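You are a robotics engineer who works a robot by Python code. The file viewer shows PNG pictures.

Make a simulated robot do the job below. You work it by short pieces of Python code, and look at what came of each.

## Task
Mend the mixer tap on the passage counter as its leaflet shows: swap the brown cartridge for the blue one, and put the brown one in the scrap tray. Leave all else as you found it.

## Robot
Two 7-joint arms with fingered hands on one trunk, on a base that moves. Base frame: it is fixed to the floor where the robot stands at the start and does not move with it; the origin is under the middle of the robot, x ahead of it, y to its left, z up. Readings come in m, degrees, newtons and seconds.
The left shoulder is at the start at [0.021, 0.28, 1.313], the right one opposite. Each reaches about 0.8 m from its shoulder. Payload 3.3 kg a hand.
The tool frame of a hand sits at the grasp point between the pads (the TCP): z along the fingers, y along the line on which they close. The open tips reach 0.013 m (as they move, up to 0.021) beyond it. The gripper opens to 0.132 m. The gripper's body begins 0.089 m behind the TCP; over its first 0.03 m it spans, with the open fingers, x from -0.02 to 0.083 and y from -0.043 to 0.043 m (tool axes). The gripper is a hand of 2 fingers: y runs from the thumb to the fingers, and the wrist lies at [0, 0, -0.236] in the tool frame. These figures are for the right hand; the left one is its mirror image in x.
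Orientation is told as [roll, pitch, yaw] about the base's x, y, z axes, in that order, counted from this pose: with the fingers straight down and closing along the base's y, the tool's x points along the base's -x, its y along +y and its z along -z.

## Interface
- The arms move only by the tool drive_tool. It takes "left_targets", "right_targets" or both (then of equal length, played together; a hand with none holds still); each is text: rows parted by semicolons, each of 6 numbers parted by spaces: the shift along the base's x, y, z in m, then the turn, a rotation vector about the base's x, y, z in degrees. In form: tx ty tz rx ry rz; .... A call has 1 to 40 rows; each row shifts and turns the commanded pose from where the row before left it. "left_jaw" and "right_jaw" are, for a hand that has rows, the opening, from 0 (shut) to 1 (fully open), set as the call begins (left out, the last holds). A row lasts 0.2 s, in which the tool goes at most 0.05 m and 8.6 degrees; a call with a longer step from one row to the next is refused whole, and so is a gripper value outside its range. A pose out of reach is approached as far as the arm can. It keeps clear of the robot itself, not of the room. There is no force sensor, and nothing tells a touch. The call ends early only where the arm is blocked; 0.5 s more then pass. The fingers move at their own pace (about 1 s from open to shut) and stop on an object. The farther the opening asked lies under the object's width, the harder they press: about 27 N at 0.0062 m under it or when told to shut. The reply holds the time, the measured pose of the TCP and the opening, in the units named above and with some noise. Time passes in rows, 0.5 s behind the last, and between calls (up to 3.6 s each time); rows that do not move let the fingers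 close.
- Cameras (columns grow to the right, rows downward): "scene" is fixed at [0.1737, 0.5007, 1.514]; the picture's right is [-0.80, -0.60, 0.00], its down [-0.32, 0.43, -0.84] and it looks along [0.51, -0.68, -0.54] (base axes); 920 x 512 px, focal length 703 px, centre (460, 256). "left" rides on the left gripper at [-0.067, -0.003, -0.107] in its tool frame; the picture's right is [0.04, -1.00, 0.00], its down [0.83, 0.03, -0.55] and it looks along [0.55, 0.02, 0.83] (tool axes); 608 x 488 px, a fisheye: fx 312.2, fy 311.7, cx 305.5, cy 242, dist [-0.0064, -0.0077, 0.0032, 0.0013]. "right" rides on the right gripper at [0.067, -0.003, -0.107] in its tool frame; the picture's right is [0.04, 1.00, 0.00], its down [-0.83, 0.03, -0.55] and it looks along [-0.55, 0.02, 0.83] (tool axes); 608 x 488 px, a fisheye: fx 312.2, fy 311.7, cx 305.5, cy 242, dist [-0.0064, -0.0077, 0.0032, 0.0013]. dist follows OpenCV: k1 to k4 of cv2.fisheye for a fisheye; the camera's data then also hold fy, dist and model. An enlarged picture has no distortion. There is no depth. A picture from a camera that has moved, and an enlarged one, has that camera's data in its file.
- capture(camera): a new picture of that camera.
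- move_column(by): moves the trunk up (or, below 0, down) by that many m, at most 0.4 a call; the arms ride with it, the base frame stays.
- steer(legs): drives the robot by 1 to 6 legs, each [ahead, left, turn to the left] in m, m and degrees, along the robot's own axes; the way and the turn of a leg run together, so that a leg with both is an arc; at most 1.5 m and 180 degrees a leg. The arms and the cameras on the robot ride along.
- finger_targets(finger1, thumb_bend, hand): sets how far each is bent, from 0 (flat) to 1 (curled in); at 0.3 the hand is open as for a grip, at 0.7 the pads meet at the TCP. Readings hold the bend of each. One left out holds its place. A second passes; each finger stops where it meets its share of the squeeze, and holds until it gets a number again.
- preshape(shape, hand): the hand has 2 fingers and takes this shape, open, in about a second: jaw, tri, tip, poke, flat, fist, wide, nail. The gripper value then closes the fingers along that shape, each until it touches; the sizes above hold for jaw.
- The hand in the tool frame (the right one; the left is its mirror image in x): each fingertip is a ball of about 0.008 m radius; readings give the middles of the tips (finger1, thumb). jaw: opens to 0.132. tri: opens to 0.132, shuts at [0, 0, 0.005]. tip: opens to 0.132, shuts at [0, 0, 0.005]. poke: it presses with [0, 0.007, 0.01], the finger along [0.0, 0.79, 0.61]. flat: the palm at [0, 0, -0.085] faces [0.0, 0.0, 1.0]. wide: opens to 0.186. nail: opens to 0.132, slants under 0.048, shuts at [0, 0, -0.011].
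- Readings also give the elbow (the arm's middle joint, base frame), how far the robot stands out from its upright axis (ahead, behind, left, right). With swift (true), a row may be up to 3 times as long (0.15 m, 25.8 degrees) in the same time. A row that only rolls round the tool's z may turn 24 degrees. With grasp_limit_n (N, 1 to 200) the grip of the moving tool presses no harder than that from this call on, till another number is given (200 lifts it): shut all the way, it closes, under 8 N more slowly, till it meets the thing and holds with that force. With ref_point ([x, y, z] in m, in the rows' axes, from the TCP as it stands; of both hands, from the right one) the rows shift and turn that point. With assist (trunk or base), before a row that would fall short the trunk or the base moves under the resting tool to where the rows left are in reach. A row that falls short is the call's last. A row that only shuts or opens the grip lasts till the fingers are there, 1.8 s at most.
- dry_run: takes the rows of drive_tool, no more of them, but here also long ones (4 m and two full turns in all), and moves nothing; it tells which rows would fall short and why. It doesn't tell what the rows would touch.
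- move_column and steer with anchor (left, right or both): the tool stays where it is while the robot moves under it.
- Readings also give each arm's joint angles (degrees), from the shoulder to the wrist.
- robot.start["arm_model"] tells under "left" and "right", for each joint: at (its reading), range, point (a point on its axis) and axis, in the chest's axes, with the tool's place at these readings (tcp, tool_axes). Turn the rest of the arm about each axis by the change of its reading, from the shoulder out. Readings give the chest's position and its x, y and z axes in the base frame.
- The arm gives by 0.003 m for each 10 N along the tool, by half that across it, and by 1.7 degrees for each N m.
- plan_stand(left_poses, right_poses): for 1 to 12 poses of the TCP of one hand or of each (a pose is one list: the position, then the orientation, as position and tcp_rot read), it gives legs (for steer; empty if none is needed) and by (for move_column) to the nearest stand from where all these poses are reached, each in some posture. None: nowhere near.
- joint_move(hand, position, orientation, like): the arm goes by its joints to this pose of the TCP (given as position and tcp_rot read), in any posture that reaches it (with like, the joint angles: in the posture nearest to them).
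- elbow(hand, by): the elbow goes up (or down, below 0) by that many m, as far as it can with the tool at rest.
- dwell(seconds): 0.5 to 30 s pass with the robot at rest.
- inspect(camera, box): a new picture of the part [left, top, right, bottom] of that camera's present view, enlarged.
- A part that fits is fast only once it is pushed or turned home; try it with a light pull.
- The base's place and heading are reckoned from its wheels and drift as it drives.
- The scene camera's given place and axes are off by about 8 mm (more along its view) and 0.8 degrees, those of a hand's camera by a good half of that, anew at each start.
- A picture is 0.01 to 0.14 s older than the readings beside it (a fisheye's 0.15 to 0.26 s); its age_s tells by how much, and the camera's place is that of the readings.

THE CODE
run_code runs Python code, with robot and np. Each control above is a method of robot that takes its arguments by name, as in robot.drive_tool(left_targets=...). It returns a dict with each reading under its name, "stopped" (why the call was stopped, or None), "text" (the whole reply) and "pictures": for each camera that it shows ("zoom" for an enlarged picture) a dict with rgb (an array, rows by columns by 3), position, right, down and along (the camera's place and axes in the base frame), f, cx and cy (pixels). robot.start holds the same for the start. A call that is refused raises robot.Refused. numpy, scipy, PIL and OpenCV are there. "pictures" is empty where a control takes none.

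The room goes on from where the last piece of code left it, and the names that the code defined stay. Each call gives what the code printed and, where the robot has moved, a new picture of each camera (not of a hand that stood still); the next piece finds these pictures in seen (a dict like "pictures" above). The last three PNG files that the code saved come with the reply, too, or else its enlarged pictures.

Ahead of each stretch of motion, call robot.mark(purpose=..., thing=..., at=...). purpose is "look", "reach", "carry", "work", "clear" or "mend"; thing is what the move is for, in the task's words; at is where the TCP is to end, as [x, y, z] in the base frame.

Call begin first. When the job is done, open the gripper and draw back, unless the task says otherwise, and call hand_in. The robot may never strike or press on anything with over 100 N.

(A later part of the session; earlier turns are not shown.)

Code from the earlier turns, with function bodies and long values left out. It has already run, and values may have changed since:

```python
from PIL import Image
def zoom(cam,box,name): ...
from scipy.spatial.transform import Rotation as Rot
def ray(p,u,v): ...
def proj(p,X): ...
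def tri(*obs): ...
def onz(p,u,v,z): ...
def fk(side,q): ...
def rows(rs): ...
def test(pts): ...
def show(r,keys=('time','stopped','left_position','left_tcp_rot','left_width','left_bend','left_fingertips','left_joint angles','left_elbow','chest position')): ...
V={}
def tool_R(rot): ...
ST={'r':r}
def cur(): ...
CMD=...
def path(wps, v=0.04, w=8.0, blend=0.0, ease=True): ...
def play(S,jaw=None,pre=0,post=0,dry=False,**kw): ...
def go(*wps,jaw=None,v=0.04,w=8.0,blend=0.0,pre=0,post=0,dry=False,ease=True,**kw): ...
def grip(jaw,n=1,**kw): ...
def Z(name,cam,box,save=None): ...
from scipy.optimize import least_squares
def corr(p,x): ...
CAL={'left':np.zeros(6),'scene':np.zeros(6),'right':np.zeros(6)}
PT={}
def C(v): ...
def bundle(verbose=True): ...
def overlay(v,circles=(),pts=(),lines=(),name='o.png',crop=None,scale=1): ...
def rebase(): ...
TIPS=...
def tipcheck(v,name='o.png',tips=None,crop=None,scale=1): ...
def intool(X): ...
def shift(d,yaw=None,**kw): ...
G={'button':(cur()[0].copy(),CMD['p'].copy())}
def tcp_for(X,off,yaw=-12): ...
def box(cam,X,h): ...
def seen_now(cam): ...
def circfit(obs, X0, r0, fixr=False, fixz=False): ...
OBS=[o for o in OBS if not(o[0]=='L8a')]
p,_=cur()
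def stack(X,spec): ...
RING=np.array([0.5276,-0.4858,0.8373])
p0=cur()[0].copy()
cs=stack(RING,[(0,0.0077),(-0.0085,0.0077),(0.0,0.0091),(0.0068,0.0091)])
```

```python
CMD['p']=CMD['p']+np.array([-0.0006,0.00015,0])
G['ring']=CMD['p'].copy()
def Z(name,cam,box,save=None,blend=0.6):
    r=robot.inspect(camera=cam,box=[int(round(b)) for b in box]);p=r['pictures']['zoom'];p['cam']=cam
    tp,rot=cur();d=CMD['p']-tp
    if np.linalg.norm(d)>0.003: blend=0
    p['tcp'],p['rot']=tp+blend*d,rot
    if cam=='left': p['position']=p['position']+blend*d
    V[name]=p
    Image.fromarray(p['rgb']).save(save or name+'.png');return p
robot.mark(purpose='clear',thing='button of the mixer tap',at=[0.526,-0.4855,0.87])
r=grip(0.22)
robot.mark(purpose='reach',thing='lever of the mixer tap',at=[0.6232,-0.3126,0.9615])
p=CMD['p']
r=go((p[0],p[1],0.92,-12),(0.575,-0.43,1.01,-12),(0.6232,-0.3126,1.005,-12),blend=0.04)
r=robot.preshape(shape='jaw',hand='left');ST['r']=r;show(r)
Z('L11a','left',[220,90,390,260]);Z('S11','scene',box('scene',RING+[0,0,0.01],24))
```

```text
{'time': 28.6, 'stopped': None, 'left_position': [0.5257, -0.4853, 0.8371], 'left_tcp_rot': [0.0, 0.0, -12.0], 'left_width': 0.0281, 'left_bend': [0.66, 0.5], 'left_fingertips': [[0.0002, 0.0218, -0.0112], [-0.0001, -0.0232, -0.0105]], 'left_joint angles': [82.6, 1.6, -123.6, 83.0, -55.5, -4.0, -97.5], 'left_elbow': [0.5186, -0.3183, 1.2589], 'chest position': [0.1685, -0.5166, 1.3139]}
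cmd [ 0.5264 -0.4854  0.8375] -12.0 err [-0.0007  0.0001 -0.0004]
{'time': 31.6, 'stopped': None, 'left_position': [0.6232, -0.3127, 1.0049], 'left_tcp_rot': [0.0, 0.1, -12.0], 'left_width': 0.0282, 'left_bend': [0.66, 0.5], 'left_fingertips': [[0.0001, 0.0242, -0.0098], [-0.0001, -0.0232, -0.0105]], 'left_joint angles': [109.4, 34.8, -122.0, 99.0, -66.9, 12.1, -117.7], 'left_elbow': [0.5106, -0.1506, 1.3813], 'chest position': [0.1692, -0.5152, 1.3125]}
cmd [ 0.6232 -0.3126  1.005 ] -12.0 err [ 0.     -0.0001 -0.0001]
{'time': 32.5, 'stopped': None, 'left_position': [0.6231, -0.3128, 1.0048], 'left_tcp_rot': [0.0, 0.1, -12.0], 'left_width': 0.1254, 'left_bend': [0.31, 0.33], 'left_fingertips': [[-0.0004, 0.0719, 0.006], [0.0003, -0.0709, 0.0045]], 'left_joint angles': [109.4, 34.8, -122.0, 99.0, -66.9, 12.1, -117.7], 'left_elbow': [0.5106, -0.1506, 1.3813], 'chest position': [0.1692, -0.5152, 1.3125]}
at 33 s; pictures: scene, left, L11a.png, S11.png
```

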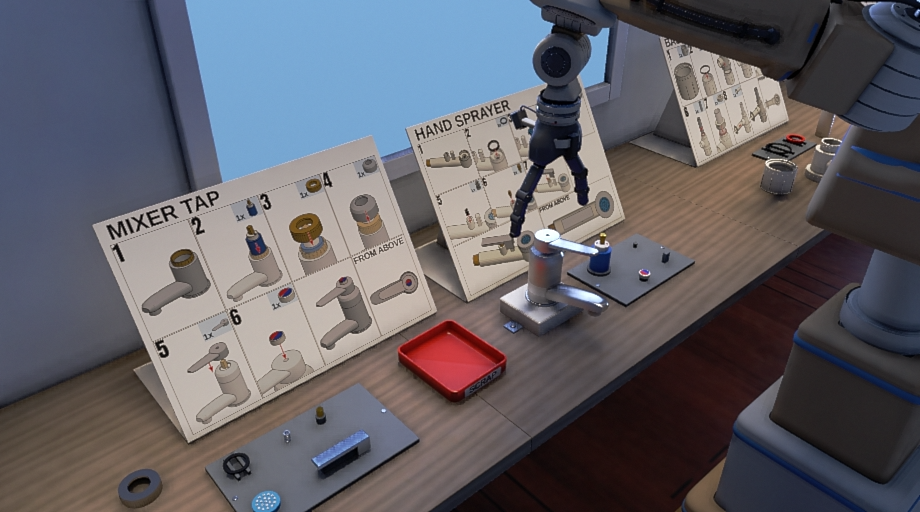

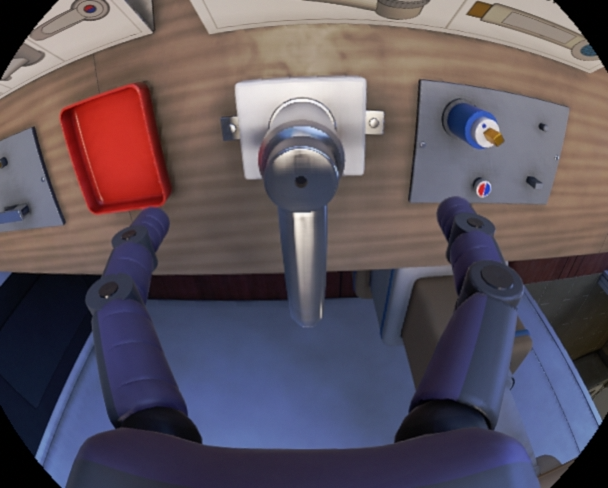

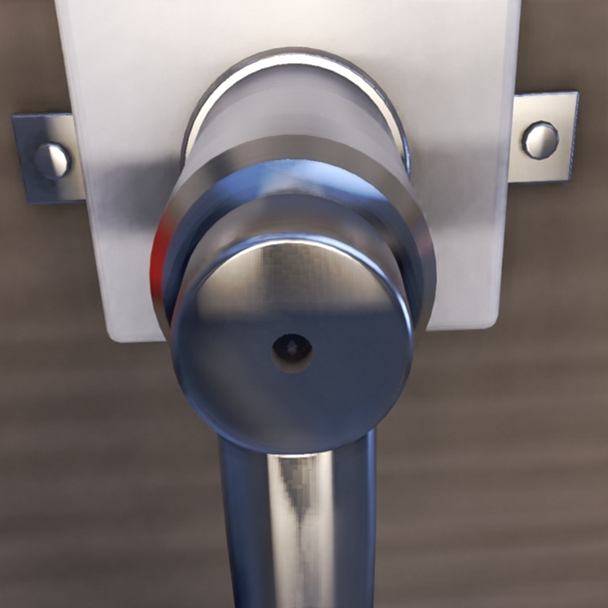

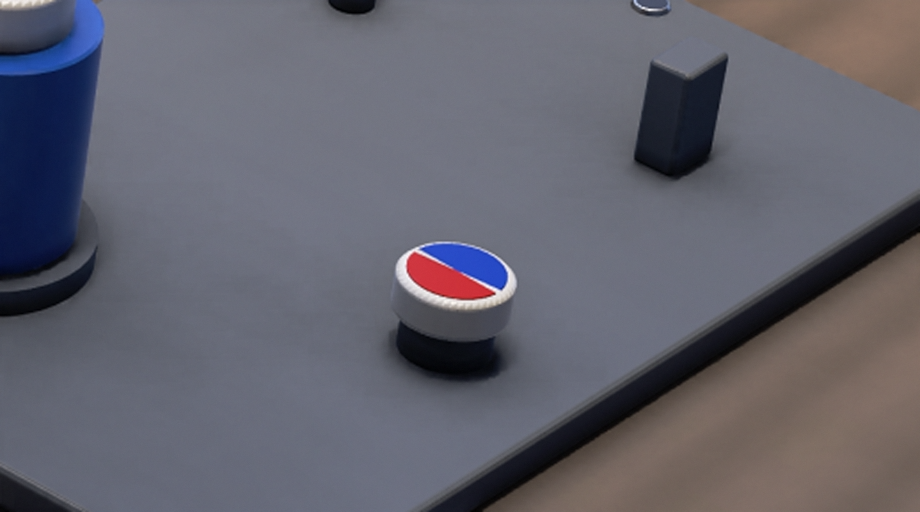

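```python
import inspect as _i
def bundle(verbose=True):
    names=sorted({o[1] for o in OBS})
    X0=[PT[n] if n in PT else tri(*[(V[o[0]],o[2],o[3]) for o in OBS if o[1]==n])[0] for n in names]
    poses=sorted({tuple(V[o[0]]['position']) for o in OBS if V[o[0]]['cam']=='left'})
    x0=np.r_[CAL['left'],CAL['scene'],CAL['right'],np.zeros(6*len(poses)),np.ravel(X0)]
    k0=18+6*len(poses)
    def f(x,rep=False):
        cal={'left':x[:6],'scene':x[6:12],'right':x[12:18]};P=dict(zip(names,x[k0:].reshape(-1,3)));res=[];cc={}
        for v,n,u,w in OBS:
            if v not in cc:
                c=corr(V[v],cal[V[v]['cam']])
                if V[v]['cam']=='left':
                    i=poses.index(tuple(V[v]['position']));c=corr(c,x[18+6*i:24+6*i])
                cc[v]=c
            e=proj(cc[v],P[n])-[u,w];res+=list(e/1.2)
            if rep and np.linalg.norm(e)>2.5: print('  res',v,n,e)
        for v,t,u,w in TIPS:
            p=V[v];X=p['tcp']+tool_R(p['rot'])@t;e=proj(corr(p,cal[p['cam']]),X)-[u,w];res+=list(e/4)
        res+=list(x[:3]/0.003)+list(x[3:6]/0.007)+list(x[6:9]/0.012)+list(x[9:12]/0.015)+list(x[12:15]/0.003)+list(x[15:18]/0.007)
        d=x[18:k0].reshape(-1,6);res+=list((d/np.array([.0006]*3+[.0012]*3)).ravel())
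        return np.array(res)
    s=least_squares(f,x0,x_scale=0.001,loss='soft_l1',max_nfev=30);x=s.x
    CAL.update(left=x[:6],scene=x[6:12],right=x[12:18]);PT.update(zip(names,x[k0:].reshape(-1,3)))
    if verbose:
        f(x,True);print('cost',s.cost)
        for k in CAL: print(k,CAL[k][:3],np.degrees(CAL[k][3:]))
        print({n:list(np.round(PT[n],4)) for n in names}.__repr__().replace('np.float64',''))
OBS+=[('L11a','hole',292,353.5),('L11a','tabL',51,161),('L11a','tabR',540,140),('S11','post',689,59)]
bundle()
```

```text
cost 34.68206705135826
left [0.     0.0039 0.0014] [-0.0863  0.6293 -0.1423]
scene [0.001  0.003  0.0056] [ 0.1056 -0.3758 -0.1156]
right [-0.0001 -0.0019 -0.0071] [-0.1051  0.0928 -0.1055]
{'b7': [(0.6235), (-0.3139), (0.9964)], 'blue': [(0.6096), (-0.4622), (0.8845)], 'button': [(0.6236), (-0.313), (0.9726)], 'c1': [(0.5199), (-0.4047), (0.828)], 'c2': [(0.4797), (-0.5978), (0.8283)], 'c3': [(0.6049), (-0.6237), (0.829)], 'c4': [(0.6451), (-0.4304), (0.8282)], 'hole': [(0.6232), (-0.3126), (0.9658)], 'peg': [(0.5855), (-0.5746), (0.8398)], 'post': [(0.5209), (-0.5609), (0.8492)], 'red': [(0.5949), (-0.4701), (0.8844)], 'ring': [(0.5275), (-0.4865), (0.8369)], 's1': [(0.5812), (-0.4236), (0.8298)], 's2': [(0.5435), (-0.6048), (0.8299)], 'stem': [(0.6024), (-0.4661), (0.902)], 'tabL': [(0.6379), (-0.2487), (0.8289)], 'tabR': [(0.6106), (-0.3787), (0.8275)]}
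at 33 s; pictures: none, as the robot has not moved
```

```python
AX=np.array([0.6233,-0.3128])
r=go((*AX,0.9612,-12),jaw=0.42,v=0.015)
r=grip(0,grasp_limit_n=30)
Z('L12a','left',[200,130,410,340]);Z('S12','scene',[480,180,630,265])
```

```text
{'time': 34.1, 'stopped': None, 'left_position': [0.6235, -0.313, 0.9604], 'left_tcp_rot': [0.1, 0.2, -12.0], 'left_width': 0.0623, 'left_bend': [0.52, 0.51], 'left_fingertips': [[0.0008, 0.0364, 0.006], [-0.0002, -0.0413, 0.0047]], 'left_joint angles': [103.1, 33.6, -123.4, 95.7, -62.8, 7.9, -119.1], 'left_elbow': [0.5178, -0.1588, 1.3578], 'chest position': [0.1693, -0.5153, 1.3125]}
cmd [ 0.6233 -0.3128  0.9612] -12.0 err [ 0.0002 -0.0002 -0.0008]
{'time': 35.9, 'stopped': None, 'left_position': [0.6234, -0.3132, 0.9602], 'left_tcp_rot': [0.1, 0.2, -12.0], 'left_width': 0.0344, 'left_bend': [0.61, 0.59], 'left_fingertips': [[-0.0002, 0.0239, 0.0052], [0.0, -0.0237, 0.0045]], 'left_joint angles': [103.0, 33.6, -123.4, 95.8, -62.8, 7.8, -119.0], 'left_elbow': [0.5169, -0.1563, 1.3504], 'chest position': [0.1691, -0.5151, 1.3125]}
cmd [ 0.6233 -0.3128  0.9612] -12.0 err [ 0.0001 -0.0004 -0.001 ]
at 36 s; pictures: scene, left, L12a.png, S12.png
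```

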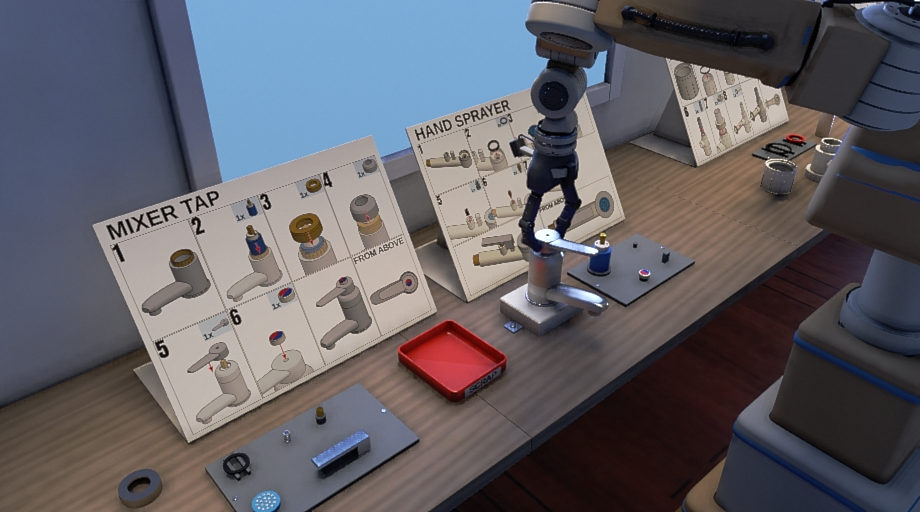

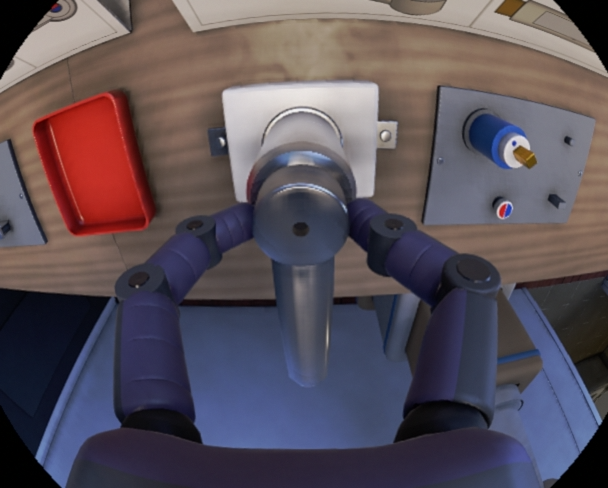

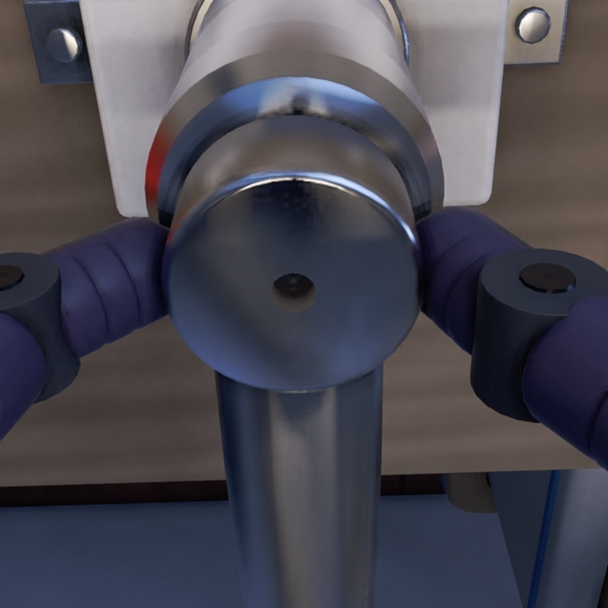

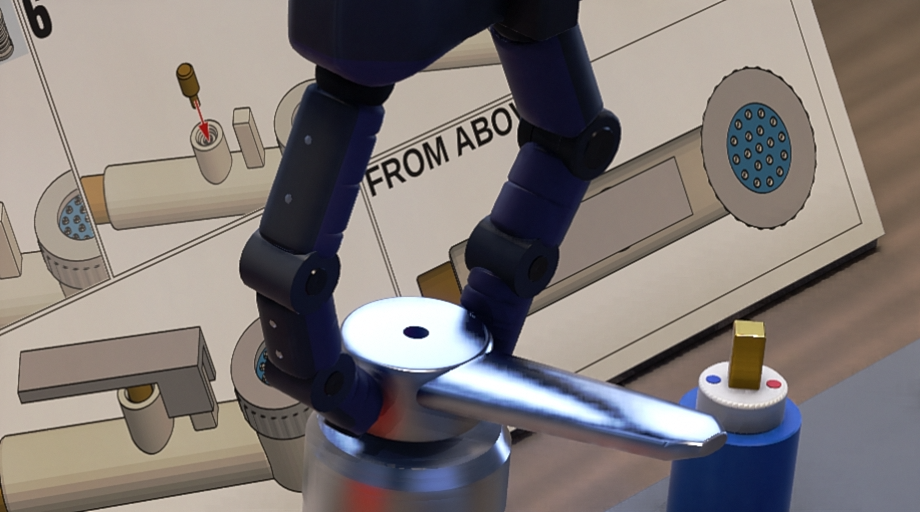

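```python
G['lever']=CMD['p'].copy()
robot.mark(purpose='work',thing='lever of the mixer tap',at=[*AX,0.998])
r=shift([0,0,0.037],v=0.007)
Z('L13a','left',[200,130,410,340]);Z('S13','scene',[480,180,630,265])
```

```text
{'time': 37.5, 'stopped': None, 'left_position': [0.6236, -0.3138, 0.9982], 'left_tcp_rot': [0.0, 0.1, -12.0], 'left_width': 0.0342, 'left_bend': [0.61, 0.59], 'left_fingertips': [[-0.0002, 0.0239, 0.0052], [0.0, -0.0256, 0.0043]], 'left_joint angles': [108.0, 34.7, -121.6, 98.2, -66.7, 11.2, -118.2], 'left_elbow': [0.5125, -0.1498, 1.3753], 'chest position': [0.1694, -0.5152, 1.3125]}
cmd [ 0.6233 -0.3128  0.9982] -12.0 err [ 0.0003 -0.001  -0.    ]
at 38 s; pictures: scene, left, L13a.png, S13.png
```

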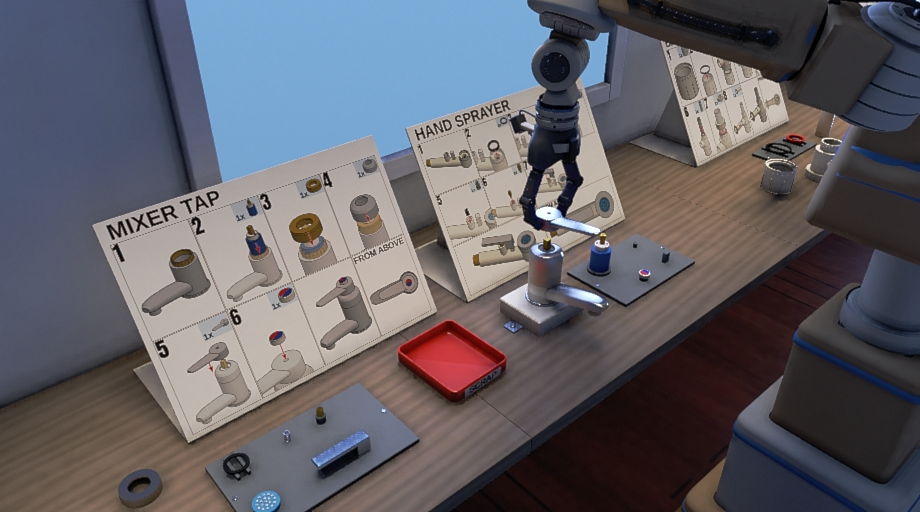

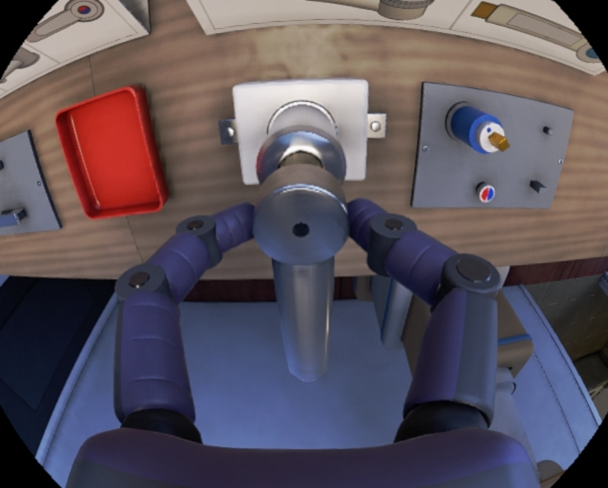

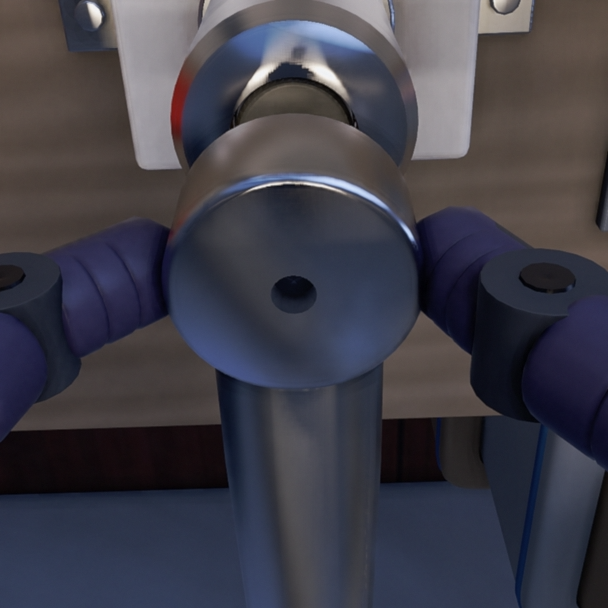

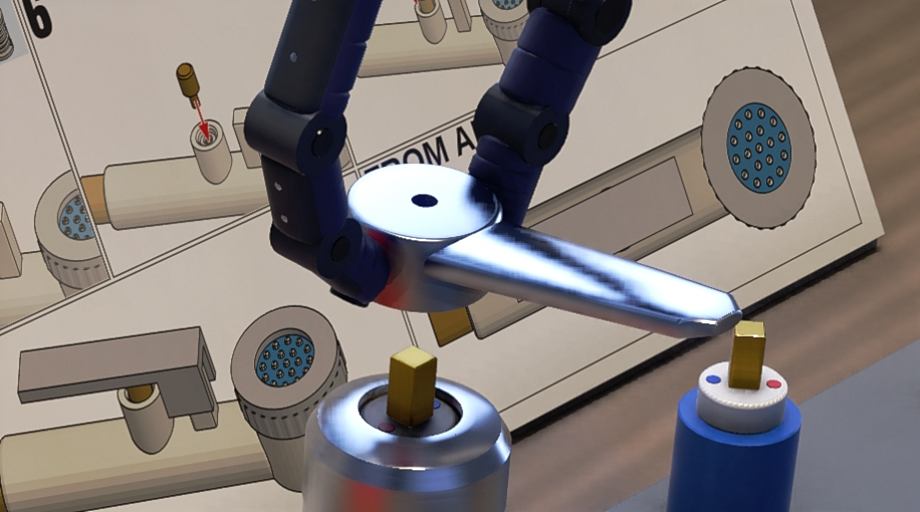

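```python
Z('S13b','scene',[525,232,570,262])
POST=PT['post'].copy()
c=C('L8c');print([onz(c,u,v,POST[2]-0.0005) for u,v in [(274,313),(438,308),(405,408),(247,412)]])
robot.mark(purpose='carry',thing='lever of the mixer tap',at=[POST[0],POST[1],0.85])
r=go((0.585,-0.41,1.003,-12),(POST[0],POST[1],0.94,-12),(POST[0],POST[1],0.875,-12),blend=0.04,v=0.035)
Z('L14a','left',[200,130,410,340]);Z('S14','scene',box('scene',POST+[-0.02,0,0.012],36))
```

```text
[array([ 0.5264, -0.5558,  0.8487]), array([ 0.524 , -0.5674,  0.8487]), array([ 0.516 , -0.5659,  0.8487]), array([ 0.5186, -0.5544,  0.8487])]
{'time': 41.1, 'stopped': None, 'left_position': [0.5213, -0.5609, 0.8758], 'left_tcp_rot': [0.1, 0.1, -12.0], 'left_width': 0.0341, 'left_bend': [0.61, 0.59], 'left_fingertips': [[-0.0002, 0.0239, 0.0052], [0.0, -0.0256, 0.0043]], 'left_joint angles': [86.7, -11.2, -120.4, 72.6, -60.4, 4.8, -94.0], 'left_elbow': [0.499, -0.3813, 1.2815], 'chest position': [0.1693, -0.5173, 1.3095]}
cmd [ 0.5209 -0.5609  0.875 ] -12.0 err [0.0004 0.     0.0008]
at 41 s; pictures: scene, left, S13b.png, L14a.png, S14.png
```

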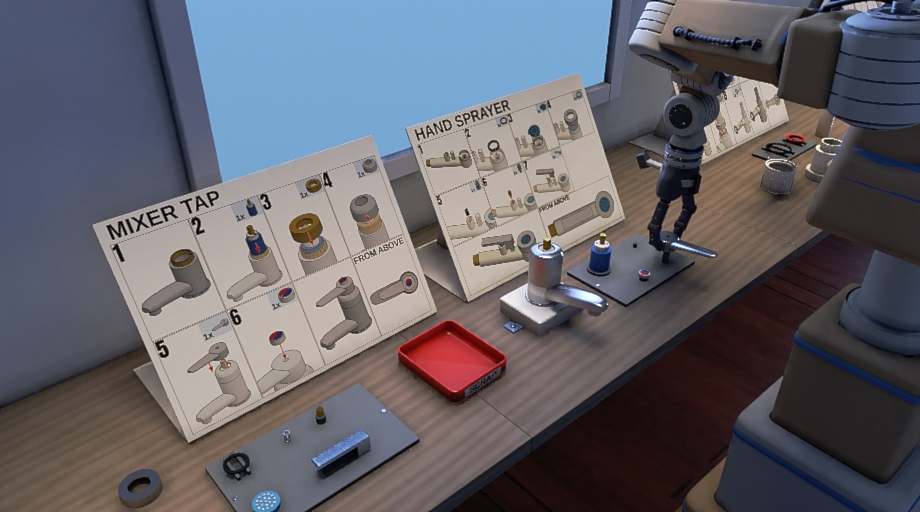

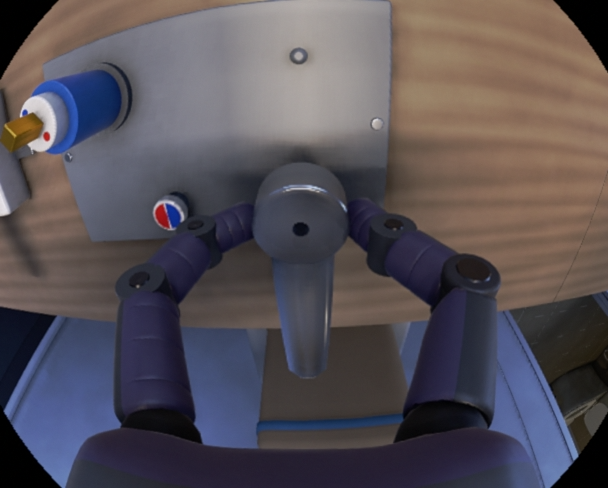

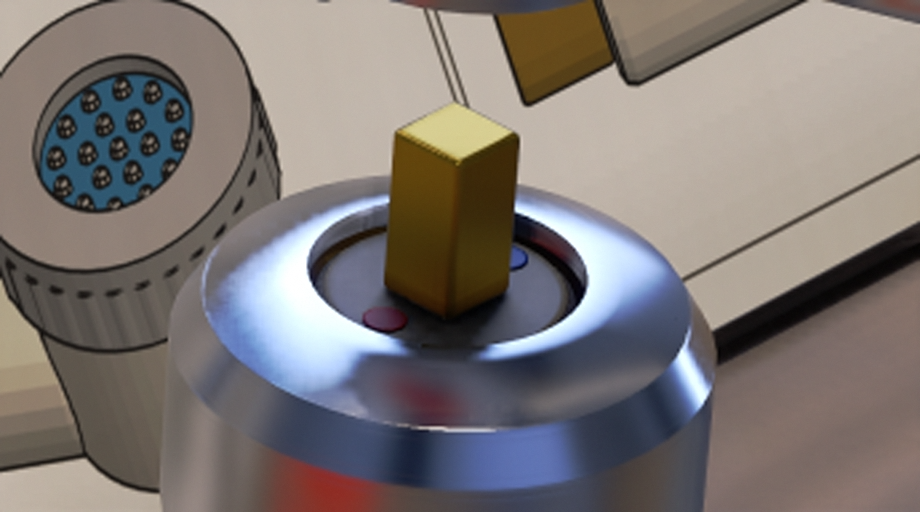

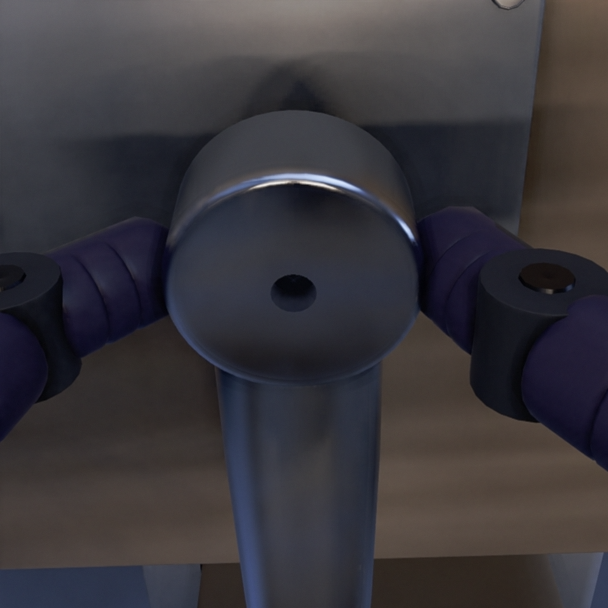

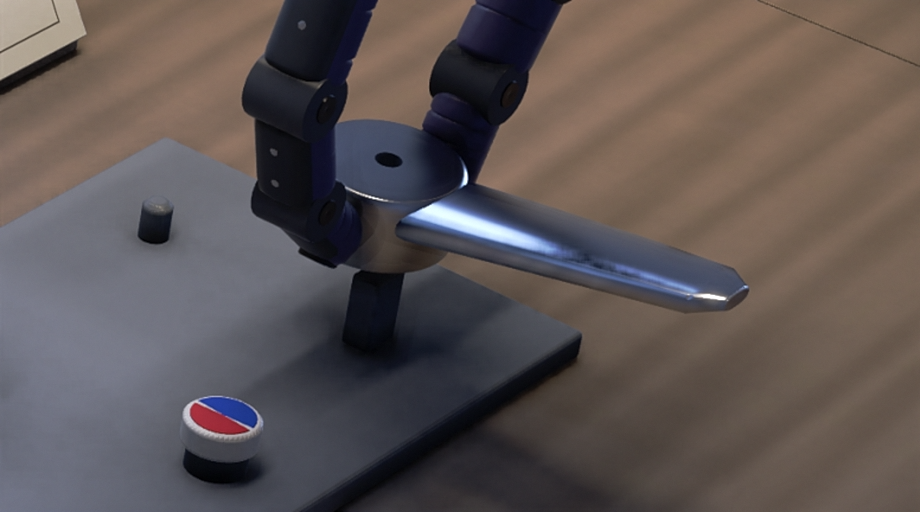

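```python
Z('L14b','left',[265,25,405,165])
p=seen_now('left');p['tcp'],p['rot']=cur();c=C(p);Rt=tool_R(p['rot'])
for th in (0,2,3,4,5):
    Ry=Rot.from_euler('y',-th,degrees=True).as_matrix()
    f=lambda t:p['tcp']+Rt@(Ry@(np.array(t)-[0,0,0.005])+[0,0,0.005])
    print(th,proj(c,f([0.095,0,-0.014])),proj(c,f([0,0,-0.0053])),proj(c,f([-0.0187,0,0.016])))
```

```text
0 [312.0468 379.8581] [306.9538 228.949 ] [304.8786 164.9921]
2 [311.9306 375.6348] [306.9814 229.7307] [304.8621 164.6787]
3 [311.8719 373.5119] [306.995 230.114] [304.8547 164.5438]
4 [311.8128 371.3818] [307.0084 230.4922] [304.8476 164.4237]
5 [311.7532 369.2448] [307.0216 230.865 ] [304.8411 164.3185]
at 41 s; pictures: L14b.png
```

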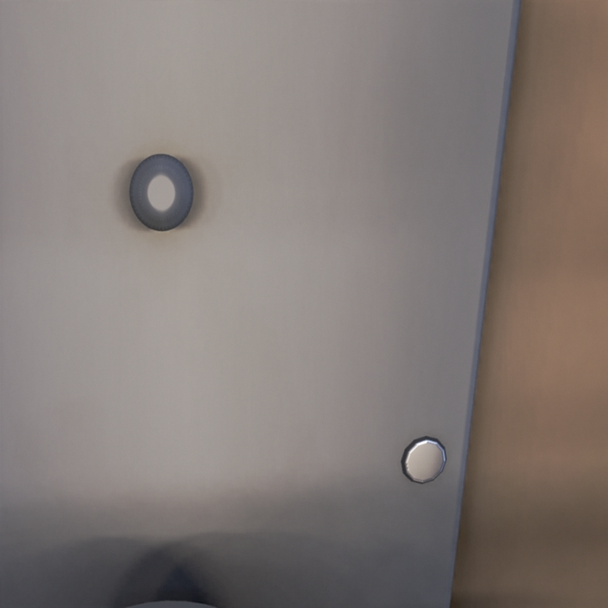

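```python
print({a:b for a,b in p.items() if a!='rgb'});print(intool(p['position']),intool(c['position']))
print(proj(p,p['tcp']),proj(c,p['tcp']),proj(C('L14a'),V['L14a']['tcp']))
print({a:b for a,b in V['L14a'].items() if a!='rgb'})
OBS+=[('L14b','peg',161,192),('L14b','s2',424,459.5),('L14a','h14',293.5,292.5),('S14','h14',388.5,160),('S14','peg',157,204),('S13b','stemB',456,131)]
OBS=[o for o in OBS if o[1]!='stemB']
bundle();print(PT['h14']-PT['post'],intool(PT['h14']))
```

```text
{'position': array([ 0.5865, -0.5755,  0.9837]), 'right': array([-0.2474, -0.9689,  0.0008]), 'down': array([-0.8075,  0.2067,  0.5525]), 'along': array([-0.5354,  0.1362, -0.8335]), 'f': 312.2, 'cx': 305.5, 'cy': 242.0, 'fy': 311.7, 'dist': array([-0.0064, -0.0077,  0.0032,  0.0013]), 'model': 'fisheye', 'age_s': 0.219, 'cam': 'left', 'tcp': array([ 0.5213, -0.5609,  0.8758]), 'rot': array([  0.1,   0.1, -12. ])}
[-0.0666 -0.0005 -0.108 ] [-0.0626 -0.0004 -0.109 ]
[310.1706 232.3015] [306.7671 222.1558] [308.6644 272.9255]
{'position': array([ 0.5862, -0.5755,  0.9832]), 'right': array([-0.2474, -0.9689,  0.0008]), 'down': array([-0.8075,  0.2067,  0.5525]), 'along': array([-0.5354,  0.1362, -0.8335]), 'f': 827.8, 'cx': 305.3, 'cy': 325.7, 'age_s': 0.219, 'cam': 'left', 'tcp': array([ 0.521 , -0.5609,  0.8753]), 'rot': array([  0.1,   0.1, -12. ])}
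cost 37.26493701647439
left [0.0003 0.0036 0.0013] [-0.2129  0.5348 -0.1018]
scene [-0.0001  0.0012  0.005 ] [ 0.0114 -0.3225 -0.0922]
right [ 0.0002 -0.0024 -0.0071] [-0.006   0.0849 -0.0253]
{'b7': [(0.6235), (-0.3139), (0.9964)], 'blue': [(0.6092), (-0.4619), (0.8844)], 'button': [(0.6235), (-0.313), (0.9726)], 'c1': [(0.5195), (-0.4042), (0.8281)], 'c2': [(0.479), (-0.5973), (0.8282)], 'c3': [(0.6042), (-0.6232), (0.8287)], 'c4': [(0.6447), (-0.4301), (0.8281)], 'h14': [(0.5224), (-0.5595), (0.8818)], 'hole': [(0.6232), (-0.3126), (0.9658)], 'peg': [(0.5848), (-0.5741), (0.8395)], 'post': [(0.5203), (-0.5605), (0.8491)], 'red': [(0.5945), (-0.4698), (0.8843)], 'ring': [(0.527), (-0.486), (0.8369)], 's1': [(0.5808), (-0.4232), (0.8297)], 's2': [(0.5429), (-0.6042), (0.8297)], 'stem': [(0.602), (-0.4659), (0.9019)], 'tabL': [(0.6377), (-0.2485), (0.8289)], 'tabR': [(0.6102), (-0.3784), (0.8275)]}
[0.0022 0.0009 0.0326] [-0.0008  0.0016 -0.006 ]
at 41 s; pictures: none, as the robot has not moved
```

```python
seenp=set()
for k,p in V.items():
    if p['cam']=='left' and tuple(p['position']) not in seenp:
        seenp.add(tuple(p['position']));Rt=tool_R(p['rot'])
        print(k,p['tcp'],Rt.T@(p['position']-p['tcp']),Rt.T@p['along'],Rt.T@p['right'])
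```

```text
L1a [ 0.4342 -0.5952  1.1369] [-0.0678 -0.0029 -0.1081] [0.5516 0.0242 0.8337] [ 0.0437 -0.999   0.    ]
L2a [ 0.6314 -0.3114  1.0403] [-0.0675 -0.0035 -0.1078] [0.5528 0.024  0.8329] [ 0.0423 -0.9991  0.0007]
L3a [ 0.6219 -0.3139  0.9821] [-0.0672 -0.0026 -0.107 ] [0.5522 0.0231 0.8334] [ 0.0431 -0.9991 -0.0009]
L4a [ 0.6243 -0.3136  0.9797] [-0.0665 -0.0028 -0.1066] [0.5544 0.0241 0.8319] [ 0.0417 -0.9991  0.0011]
L5a [ 0.6237 -0.3134  0.9779] [-0.0679 -0.0031 -0.1065] [0.5544 0.0242 0.8318] [ 0.0415 -0.9992  0.0014]
L6a [ 0.6238 -0.3129  0.9634] [-0.0663 -0.0034 -0.1056] [0.5523 0.0236 0.8333] [ 0.04   -0.9992  0.0015]
L7a [ 0.6248 -0.3123  0.9901] [-0.066  -0.0032 -0.1081] [0.5531 0.0226 0.8328] [ 0.0415 -0.9992 -0.0004]
L8a [ 0.527  -0.486   0.8504] [-0.0686 -0.0016 -0.1071] [0.5522 0.0215 0.8334] [ 0.0405 -0.9991 -0.001 ]
L9a [ 0.5263 -0.4843  0.8424] [-0.0672 -0.0021 -0.1087] [0.5524 0.0226 0.8332] [ 0.0414 -0.9991 -0.0002]
L10a [ 0.5253 -0.4852  0.8372] [-0.0669 -0.0031 -0.1074] [0.5516 0.0225 0.8339] [ 0.041  -0.9991 -0.0001]
L11a [ 0.6232 -0.3127  1.0049] [-0.0656 -0.0028 -0.1068] [0.5517 0.0213 0.8338] [ 0.0415 -0.9992 -0.0019]
L12a [ 0.6233 -0.313   0.9608] [-0.0655 -0.0017 -0.1061] [0.5513 0.0209 0.8341] [ 0.0391 -0.9993 -0.0009]
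L13a [ 0.6234 -0.3132  0.9982] [-0.0669 -0.0011 -0.1069] [0.5493 0.0223 0.8354] [ 0.0412 -0.9992 -0.0004]
L14a [ 0.521  -0.5609  0.8753] [-0.0666 -0.0005 -0.108 ] [0.5506 0.0205 0.8345] [ 0.0405 -0.9992 -0.0025]
at 41 s; pictures: none, as the robot has not moved
```

```python
MT=np.array([-0.0669,-0.0026,-0.1072])
for k,p in V.items():
    if p['cam']=='left' and not p.get('fixed'):
        Rt=tool_R(p['rot']);t2=p['position']-Rt@MT;w=0.5 if int(''.join(ch for ch in k[1:3] if ch.isdigit()))<11 else 0.25
        p['tcp']=(1-w)*p['tcp']+w*t2;p['position']=p['tcp']+Rt@MT;p['fixed']=True
def Z(name,cam,box,save=None,blend=0.5):
    r=robot.inspect(camera=cam,box=[int(round(b)) for b in box]);p=r['pictures']['zoom'];p['cam']=cam
    tp,rot=cur();Rt=tool_R(rot)
    if cam=='left': tp=(tp+p['position']-Rt@MT)/2
    d=CMD['p']-tp
    if np.linalg.norm(d)>0.003: blend=0
    p['tcp'],p['rot']=tp+blend*d,rot;p['fixed']=True
    if cam=='left': p['position']=p['tcp']+Rt@MT
    V[name]=p
    Image.fromarray(p['rgb']).save(save or name+'.png');return p
bundle();print(PT['h14']-PT['post'],tool_R(V['L14a']['rot']).T@(PT['h14']-V['L14a']['tcp']))
P=PT['post']
overlay('S14',stack(P,[(0.0326,0.0033),(0.032,0.0187),(0.0115,0.0187)]),lines=[(P+[0,0,-0.021],P+[0,0,0.04])],name='a.png',crop=(280,90,520,370),scale=3)
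overlay('S12',stack(PT['hole'],[(0,0.0033),(-0.0006,0.0187),(-0.0211,0.0187)]),name='b.png',crop=(300,260,540,470),scale=3)
overlay('L14a',stack(P,[(0.0326,0.0033),(0.032,0.0187),(0.0115,0.0187)]),name='c.png')
```

```text
cost 34.11204589778043
left [0.0006 0.0034 0.0006] [-0.1891  0.6177 -0.0629]
scene [-0.0008  0.0038  0.0043] [ 0.1427 -0.2806 -0.1507]
right [-0.0006 -0.0019 -0.0077] [-0.047   0.0217 -0.077 ]
{'b7': [(0.6237), (-0.3143), (0.9962)], 'blue': [(0.6094), (-0.4629), (0.8844)], 'button': [(0.6236), (-0.3134), (0.9724)], 'c1': [(0.5195), (-0.4052), (0.8278)], 'c2': [(0.4791), (-0.5985), (0.8284)], 'c3': [(0.6044), (-0.6245), (0.8291)], 'c4': [(0.6449), (-0.4311), (0.8279)], 'h14': [(0.5226), (-0.5608), (0.8818)], 'hole': [(0.6234), (-0.3131), (0.9655)], 'peg': [(0.585), (-0.5754), (0.8397)], 'post': [(0.5204), (-0.5617), (0.8493)], 'red': [(0.5947), (-0.4708), (0.8843)], 'ring': [(0.527), (-0.4871), (0.8369)], 's1': [(0.5809), (-0.4243), (0.8296)], 's2': [(0.5431), (-0.6055), (0.8299)], 'stem': [(0.6021), (-0.4669), (0.9019)], 'tabL': [(0.6379), (-0.249), (0.8285)], 'tabR': [(0.6104), (-0.3793), (0.8272)]}
[0.0023 0.0008 0.0325] [-0.0016 -0.0001 -0.0063]
at 41 s; pictures: a.png, b.png, c.png
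```

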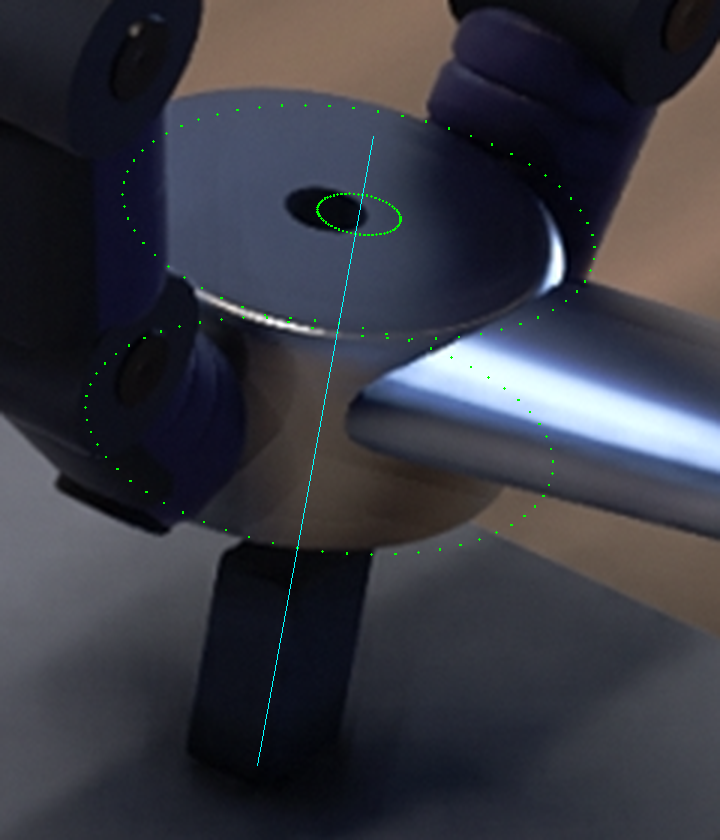

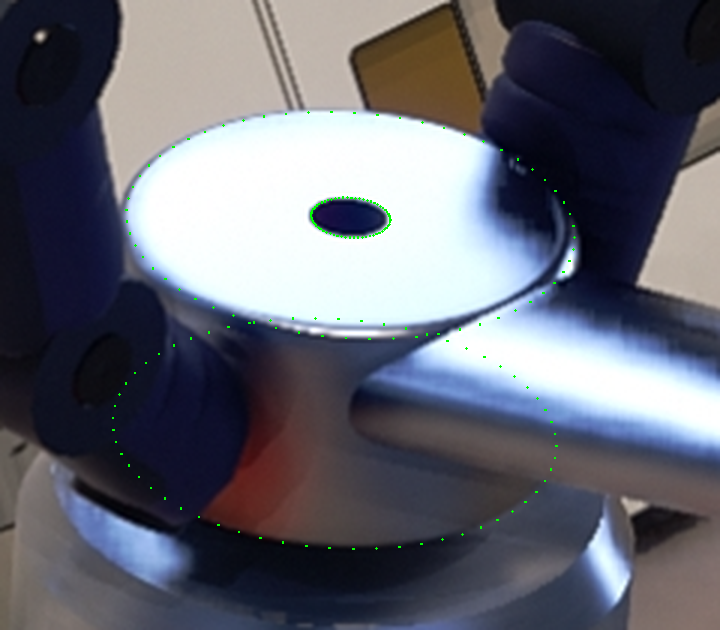

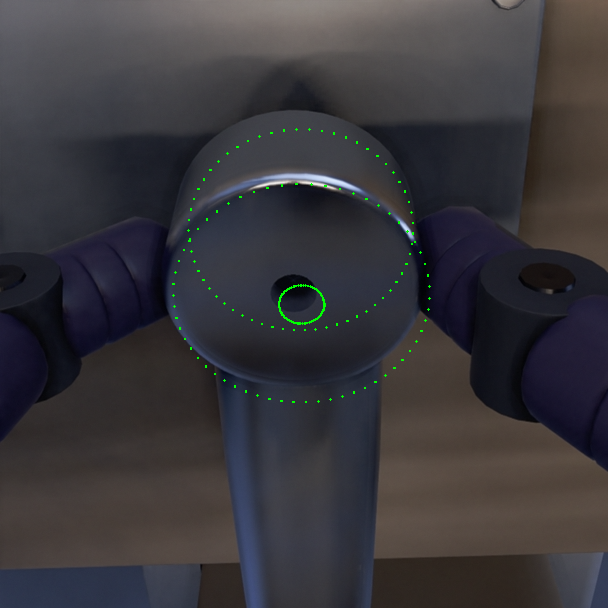

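```python
CMD['pitch']=0.0;CMD['roll']=0.0
def play(S,jaw=None,pre=0,post=0,dry=False,pitch=None,roll=None,**kw):
    rs=[[0]*6]*pre;p=CMD['p'].copy();R=CMD['R']
    p0,r0=CMD['pitch'],CMD['roll'];p1=p0 if pitch is None else pitch;r1=r0 if roll is None else roll
    for i,s in enumerate(S):
        a=min(1,(i+1)/max(1,0.7*len(S)))
        Rn=Rot.from_euler('xyz',[r0+(r1-r0)*a,p0+(p1-p0)*a,s[3]],degrees=True)
        rs=rs+[list(s[:3]-p)+list((Rn*R.inv()).as_rotvec(degrees=True))];p=s[:3].copy();R=Rn
    rs=rs+[[0]*6]*post
    if dry: 
        print(robot.dry_run(left_targets=rows(rs))['text']);return
    a=dict(left_targets=rows(rs),**kw)
    if jaw is not None:a['left_jaw']=float(jaw)
    r=robot.drive_tool(**a);ST['r']=r
    if len(S): CMD.update(p=p,R=R,yaw=S[-1][3],pitch=p1,roll=r1)
    show(r,('time','stopped','left_position','left_tcp_rot','left_width','left_fingertips','left_joint angles'));print('cmd',CMD['p'],CMD['yaw'],'err',np.array(r['left_position'])-CMD['p'])
    return r
r=shift([-0.0027,-0.0006,-0.0095],v=0.004,pitch=4.3)
Z('L15a','left',[200,130,410,340]);Z('S15','scene',box('scene',POST+[-0.02,0,0.012],36))
overlay('S15',stack(P,[(0.0231,0.0033),(0.0225,0.0187),(0.002,0.0187)]),lines=[(P+[0,0,-0.021],P+[0,0,0.04])],name='a.png',crop=(280,110,520,370),scale=3)
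overlay('L15a',stack(P,[(0.0231,0.0033),(0.0225,0.0187),(0.002,0.0187)]),name='c.png')
```

```text
{'time': 42.0, 'stopped': None, 'left_position': [0.5198, -0.5615, 0.8652], 'left_tcp_rot': [-0.1, 4.3, -12.0], 'left_width': 0.0341, 'left_fingertips': [[-0.0002, 0.0239, 0.0052], [0.0, -0.0256, 0.0043]], 'left_joint angles': [84.7, -13.1, -121.9, 64.8, -60.2, 11.5, -98.5]}
cmd [ 0.5182 -0.5615  0.8655] -12.0 err [ 0.0016  0.     -0.0003]
at 42 s; pictures: scene, left, S15.png, a.png, c.png
```

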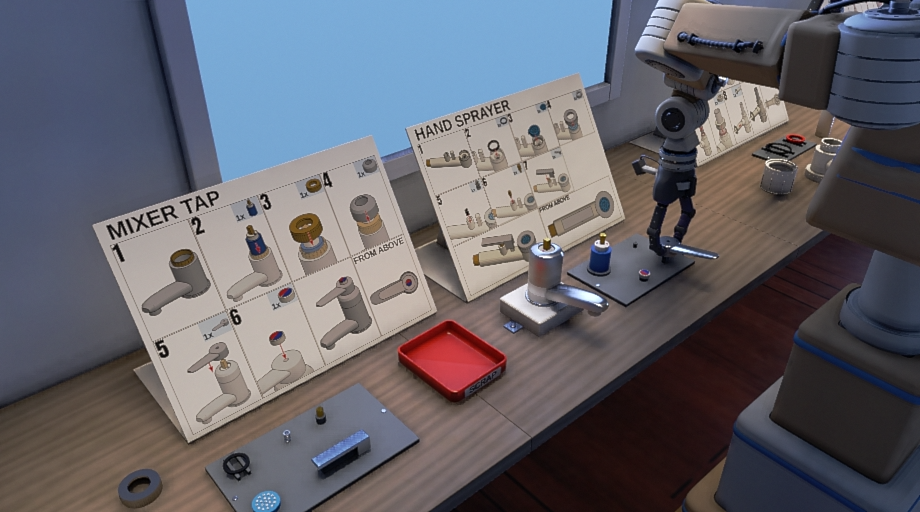

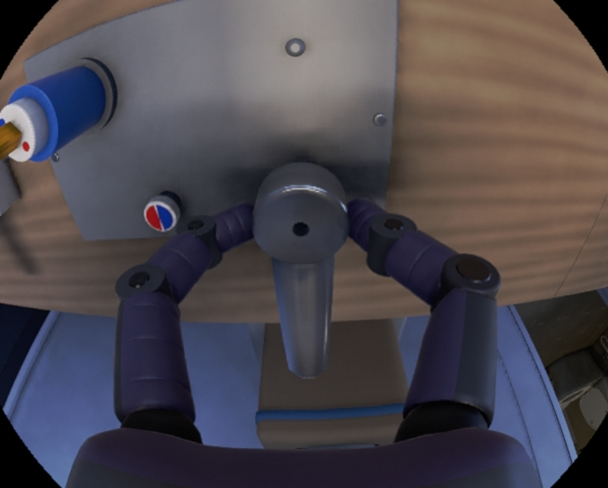

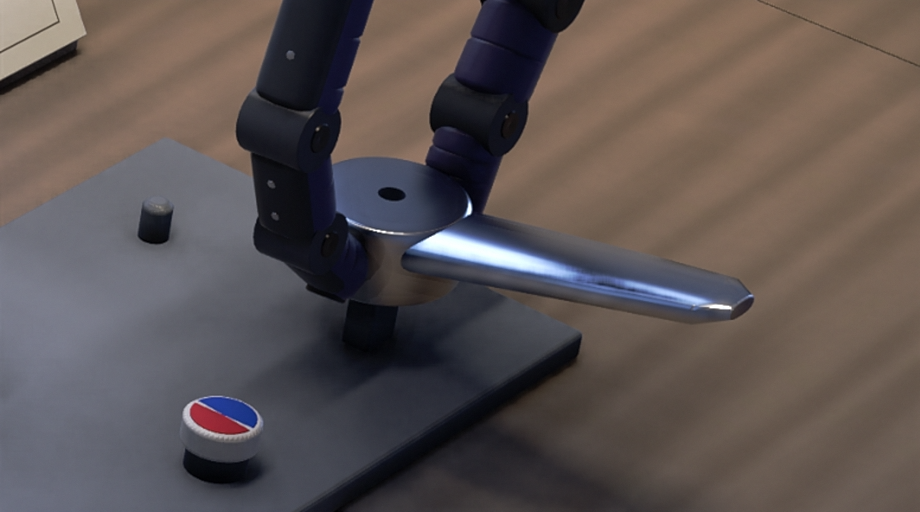

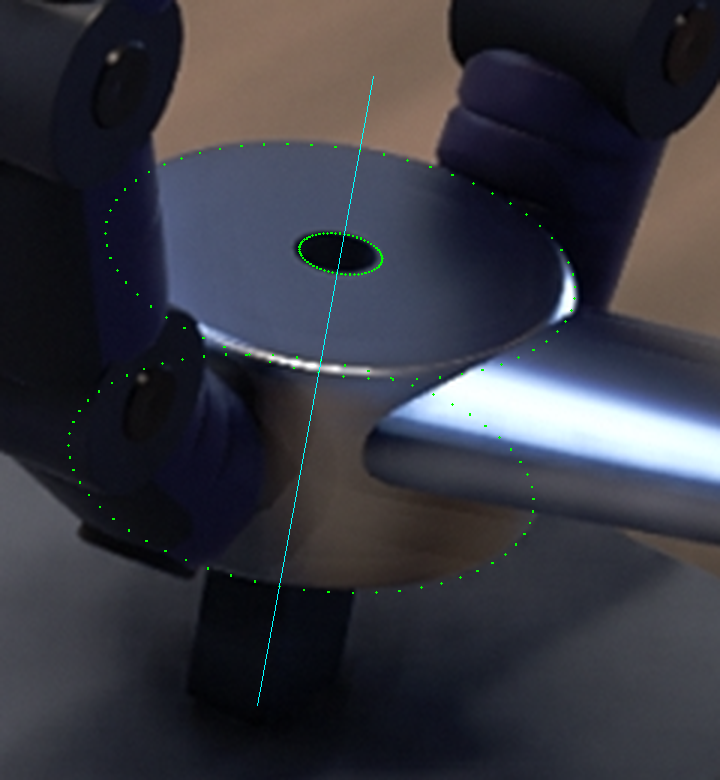

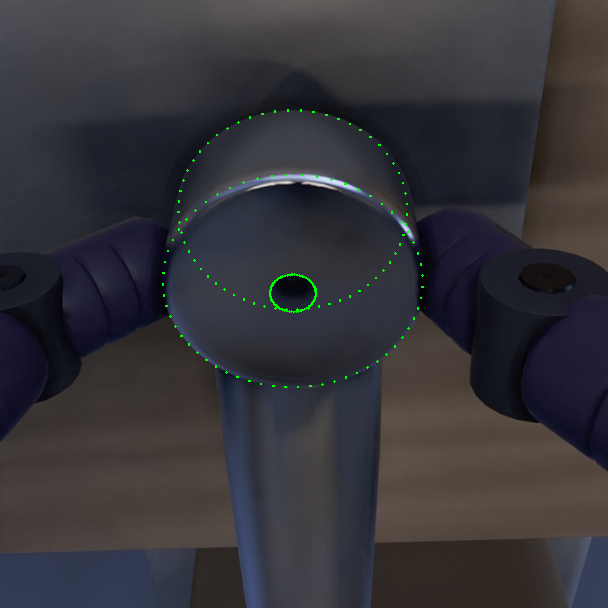

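```python
r=shift([-0.0003,0,-0.0175],v=0.005)
Z('L16a','left',[200,130,410,340]);Z('S16','scene',box('scene',POST+[-0.02,0,0.012],36))
overlay('S16',stack(P,[(0.0056,0.0033),(0.005,0.0187),(-0.0155,0.0187)]),name='a.png',crop=(280,130,520,400),scale=3)
```

```text
{'time': 43.5, 'stopped': None, 'left_position': [0.5176, -0.5617, 0.8563], 'left_tcp_rot': [-0.1, 4.2, -12.0], 'left_width': 0.0357, 'left_fingertips': [[-0.0002, 0.0233, 0.0045], [-0.0002, -0.0234, 0.0029]], 'left_joint angles': [83.3, -14.0, -123.0, 62.4, -59.3, 11.8, -99.6]}
cmd [ 0.5179 -0.5615  0.848 ] -12.0 err [-0.0003 -0.0002  0.0083]
at 44 s; pictures: scene, left, L16a.png, S16.png, a.png
```

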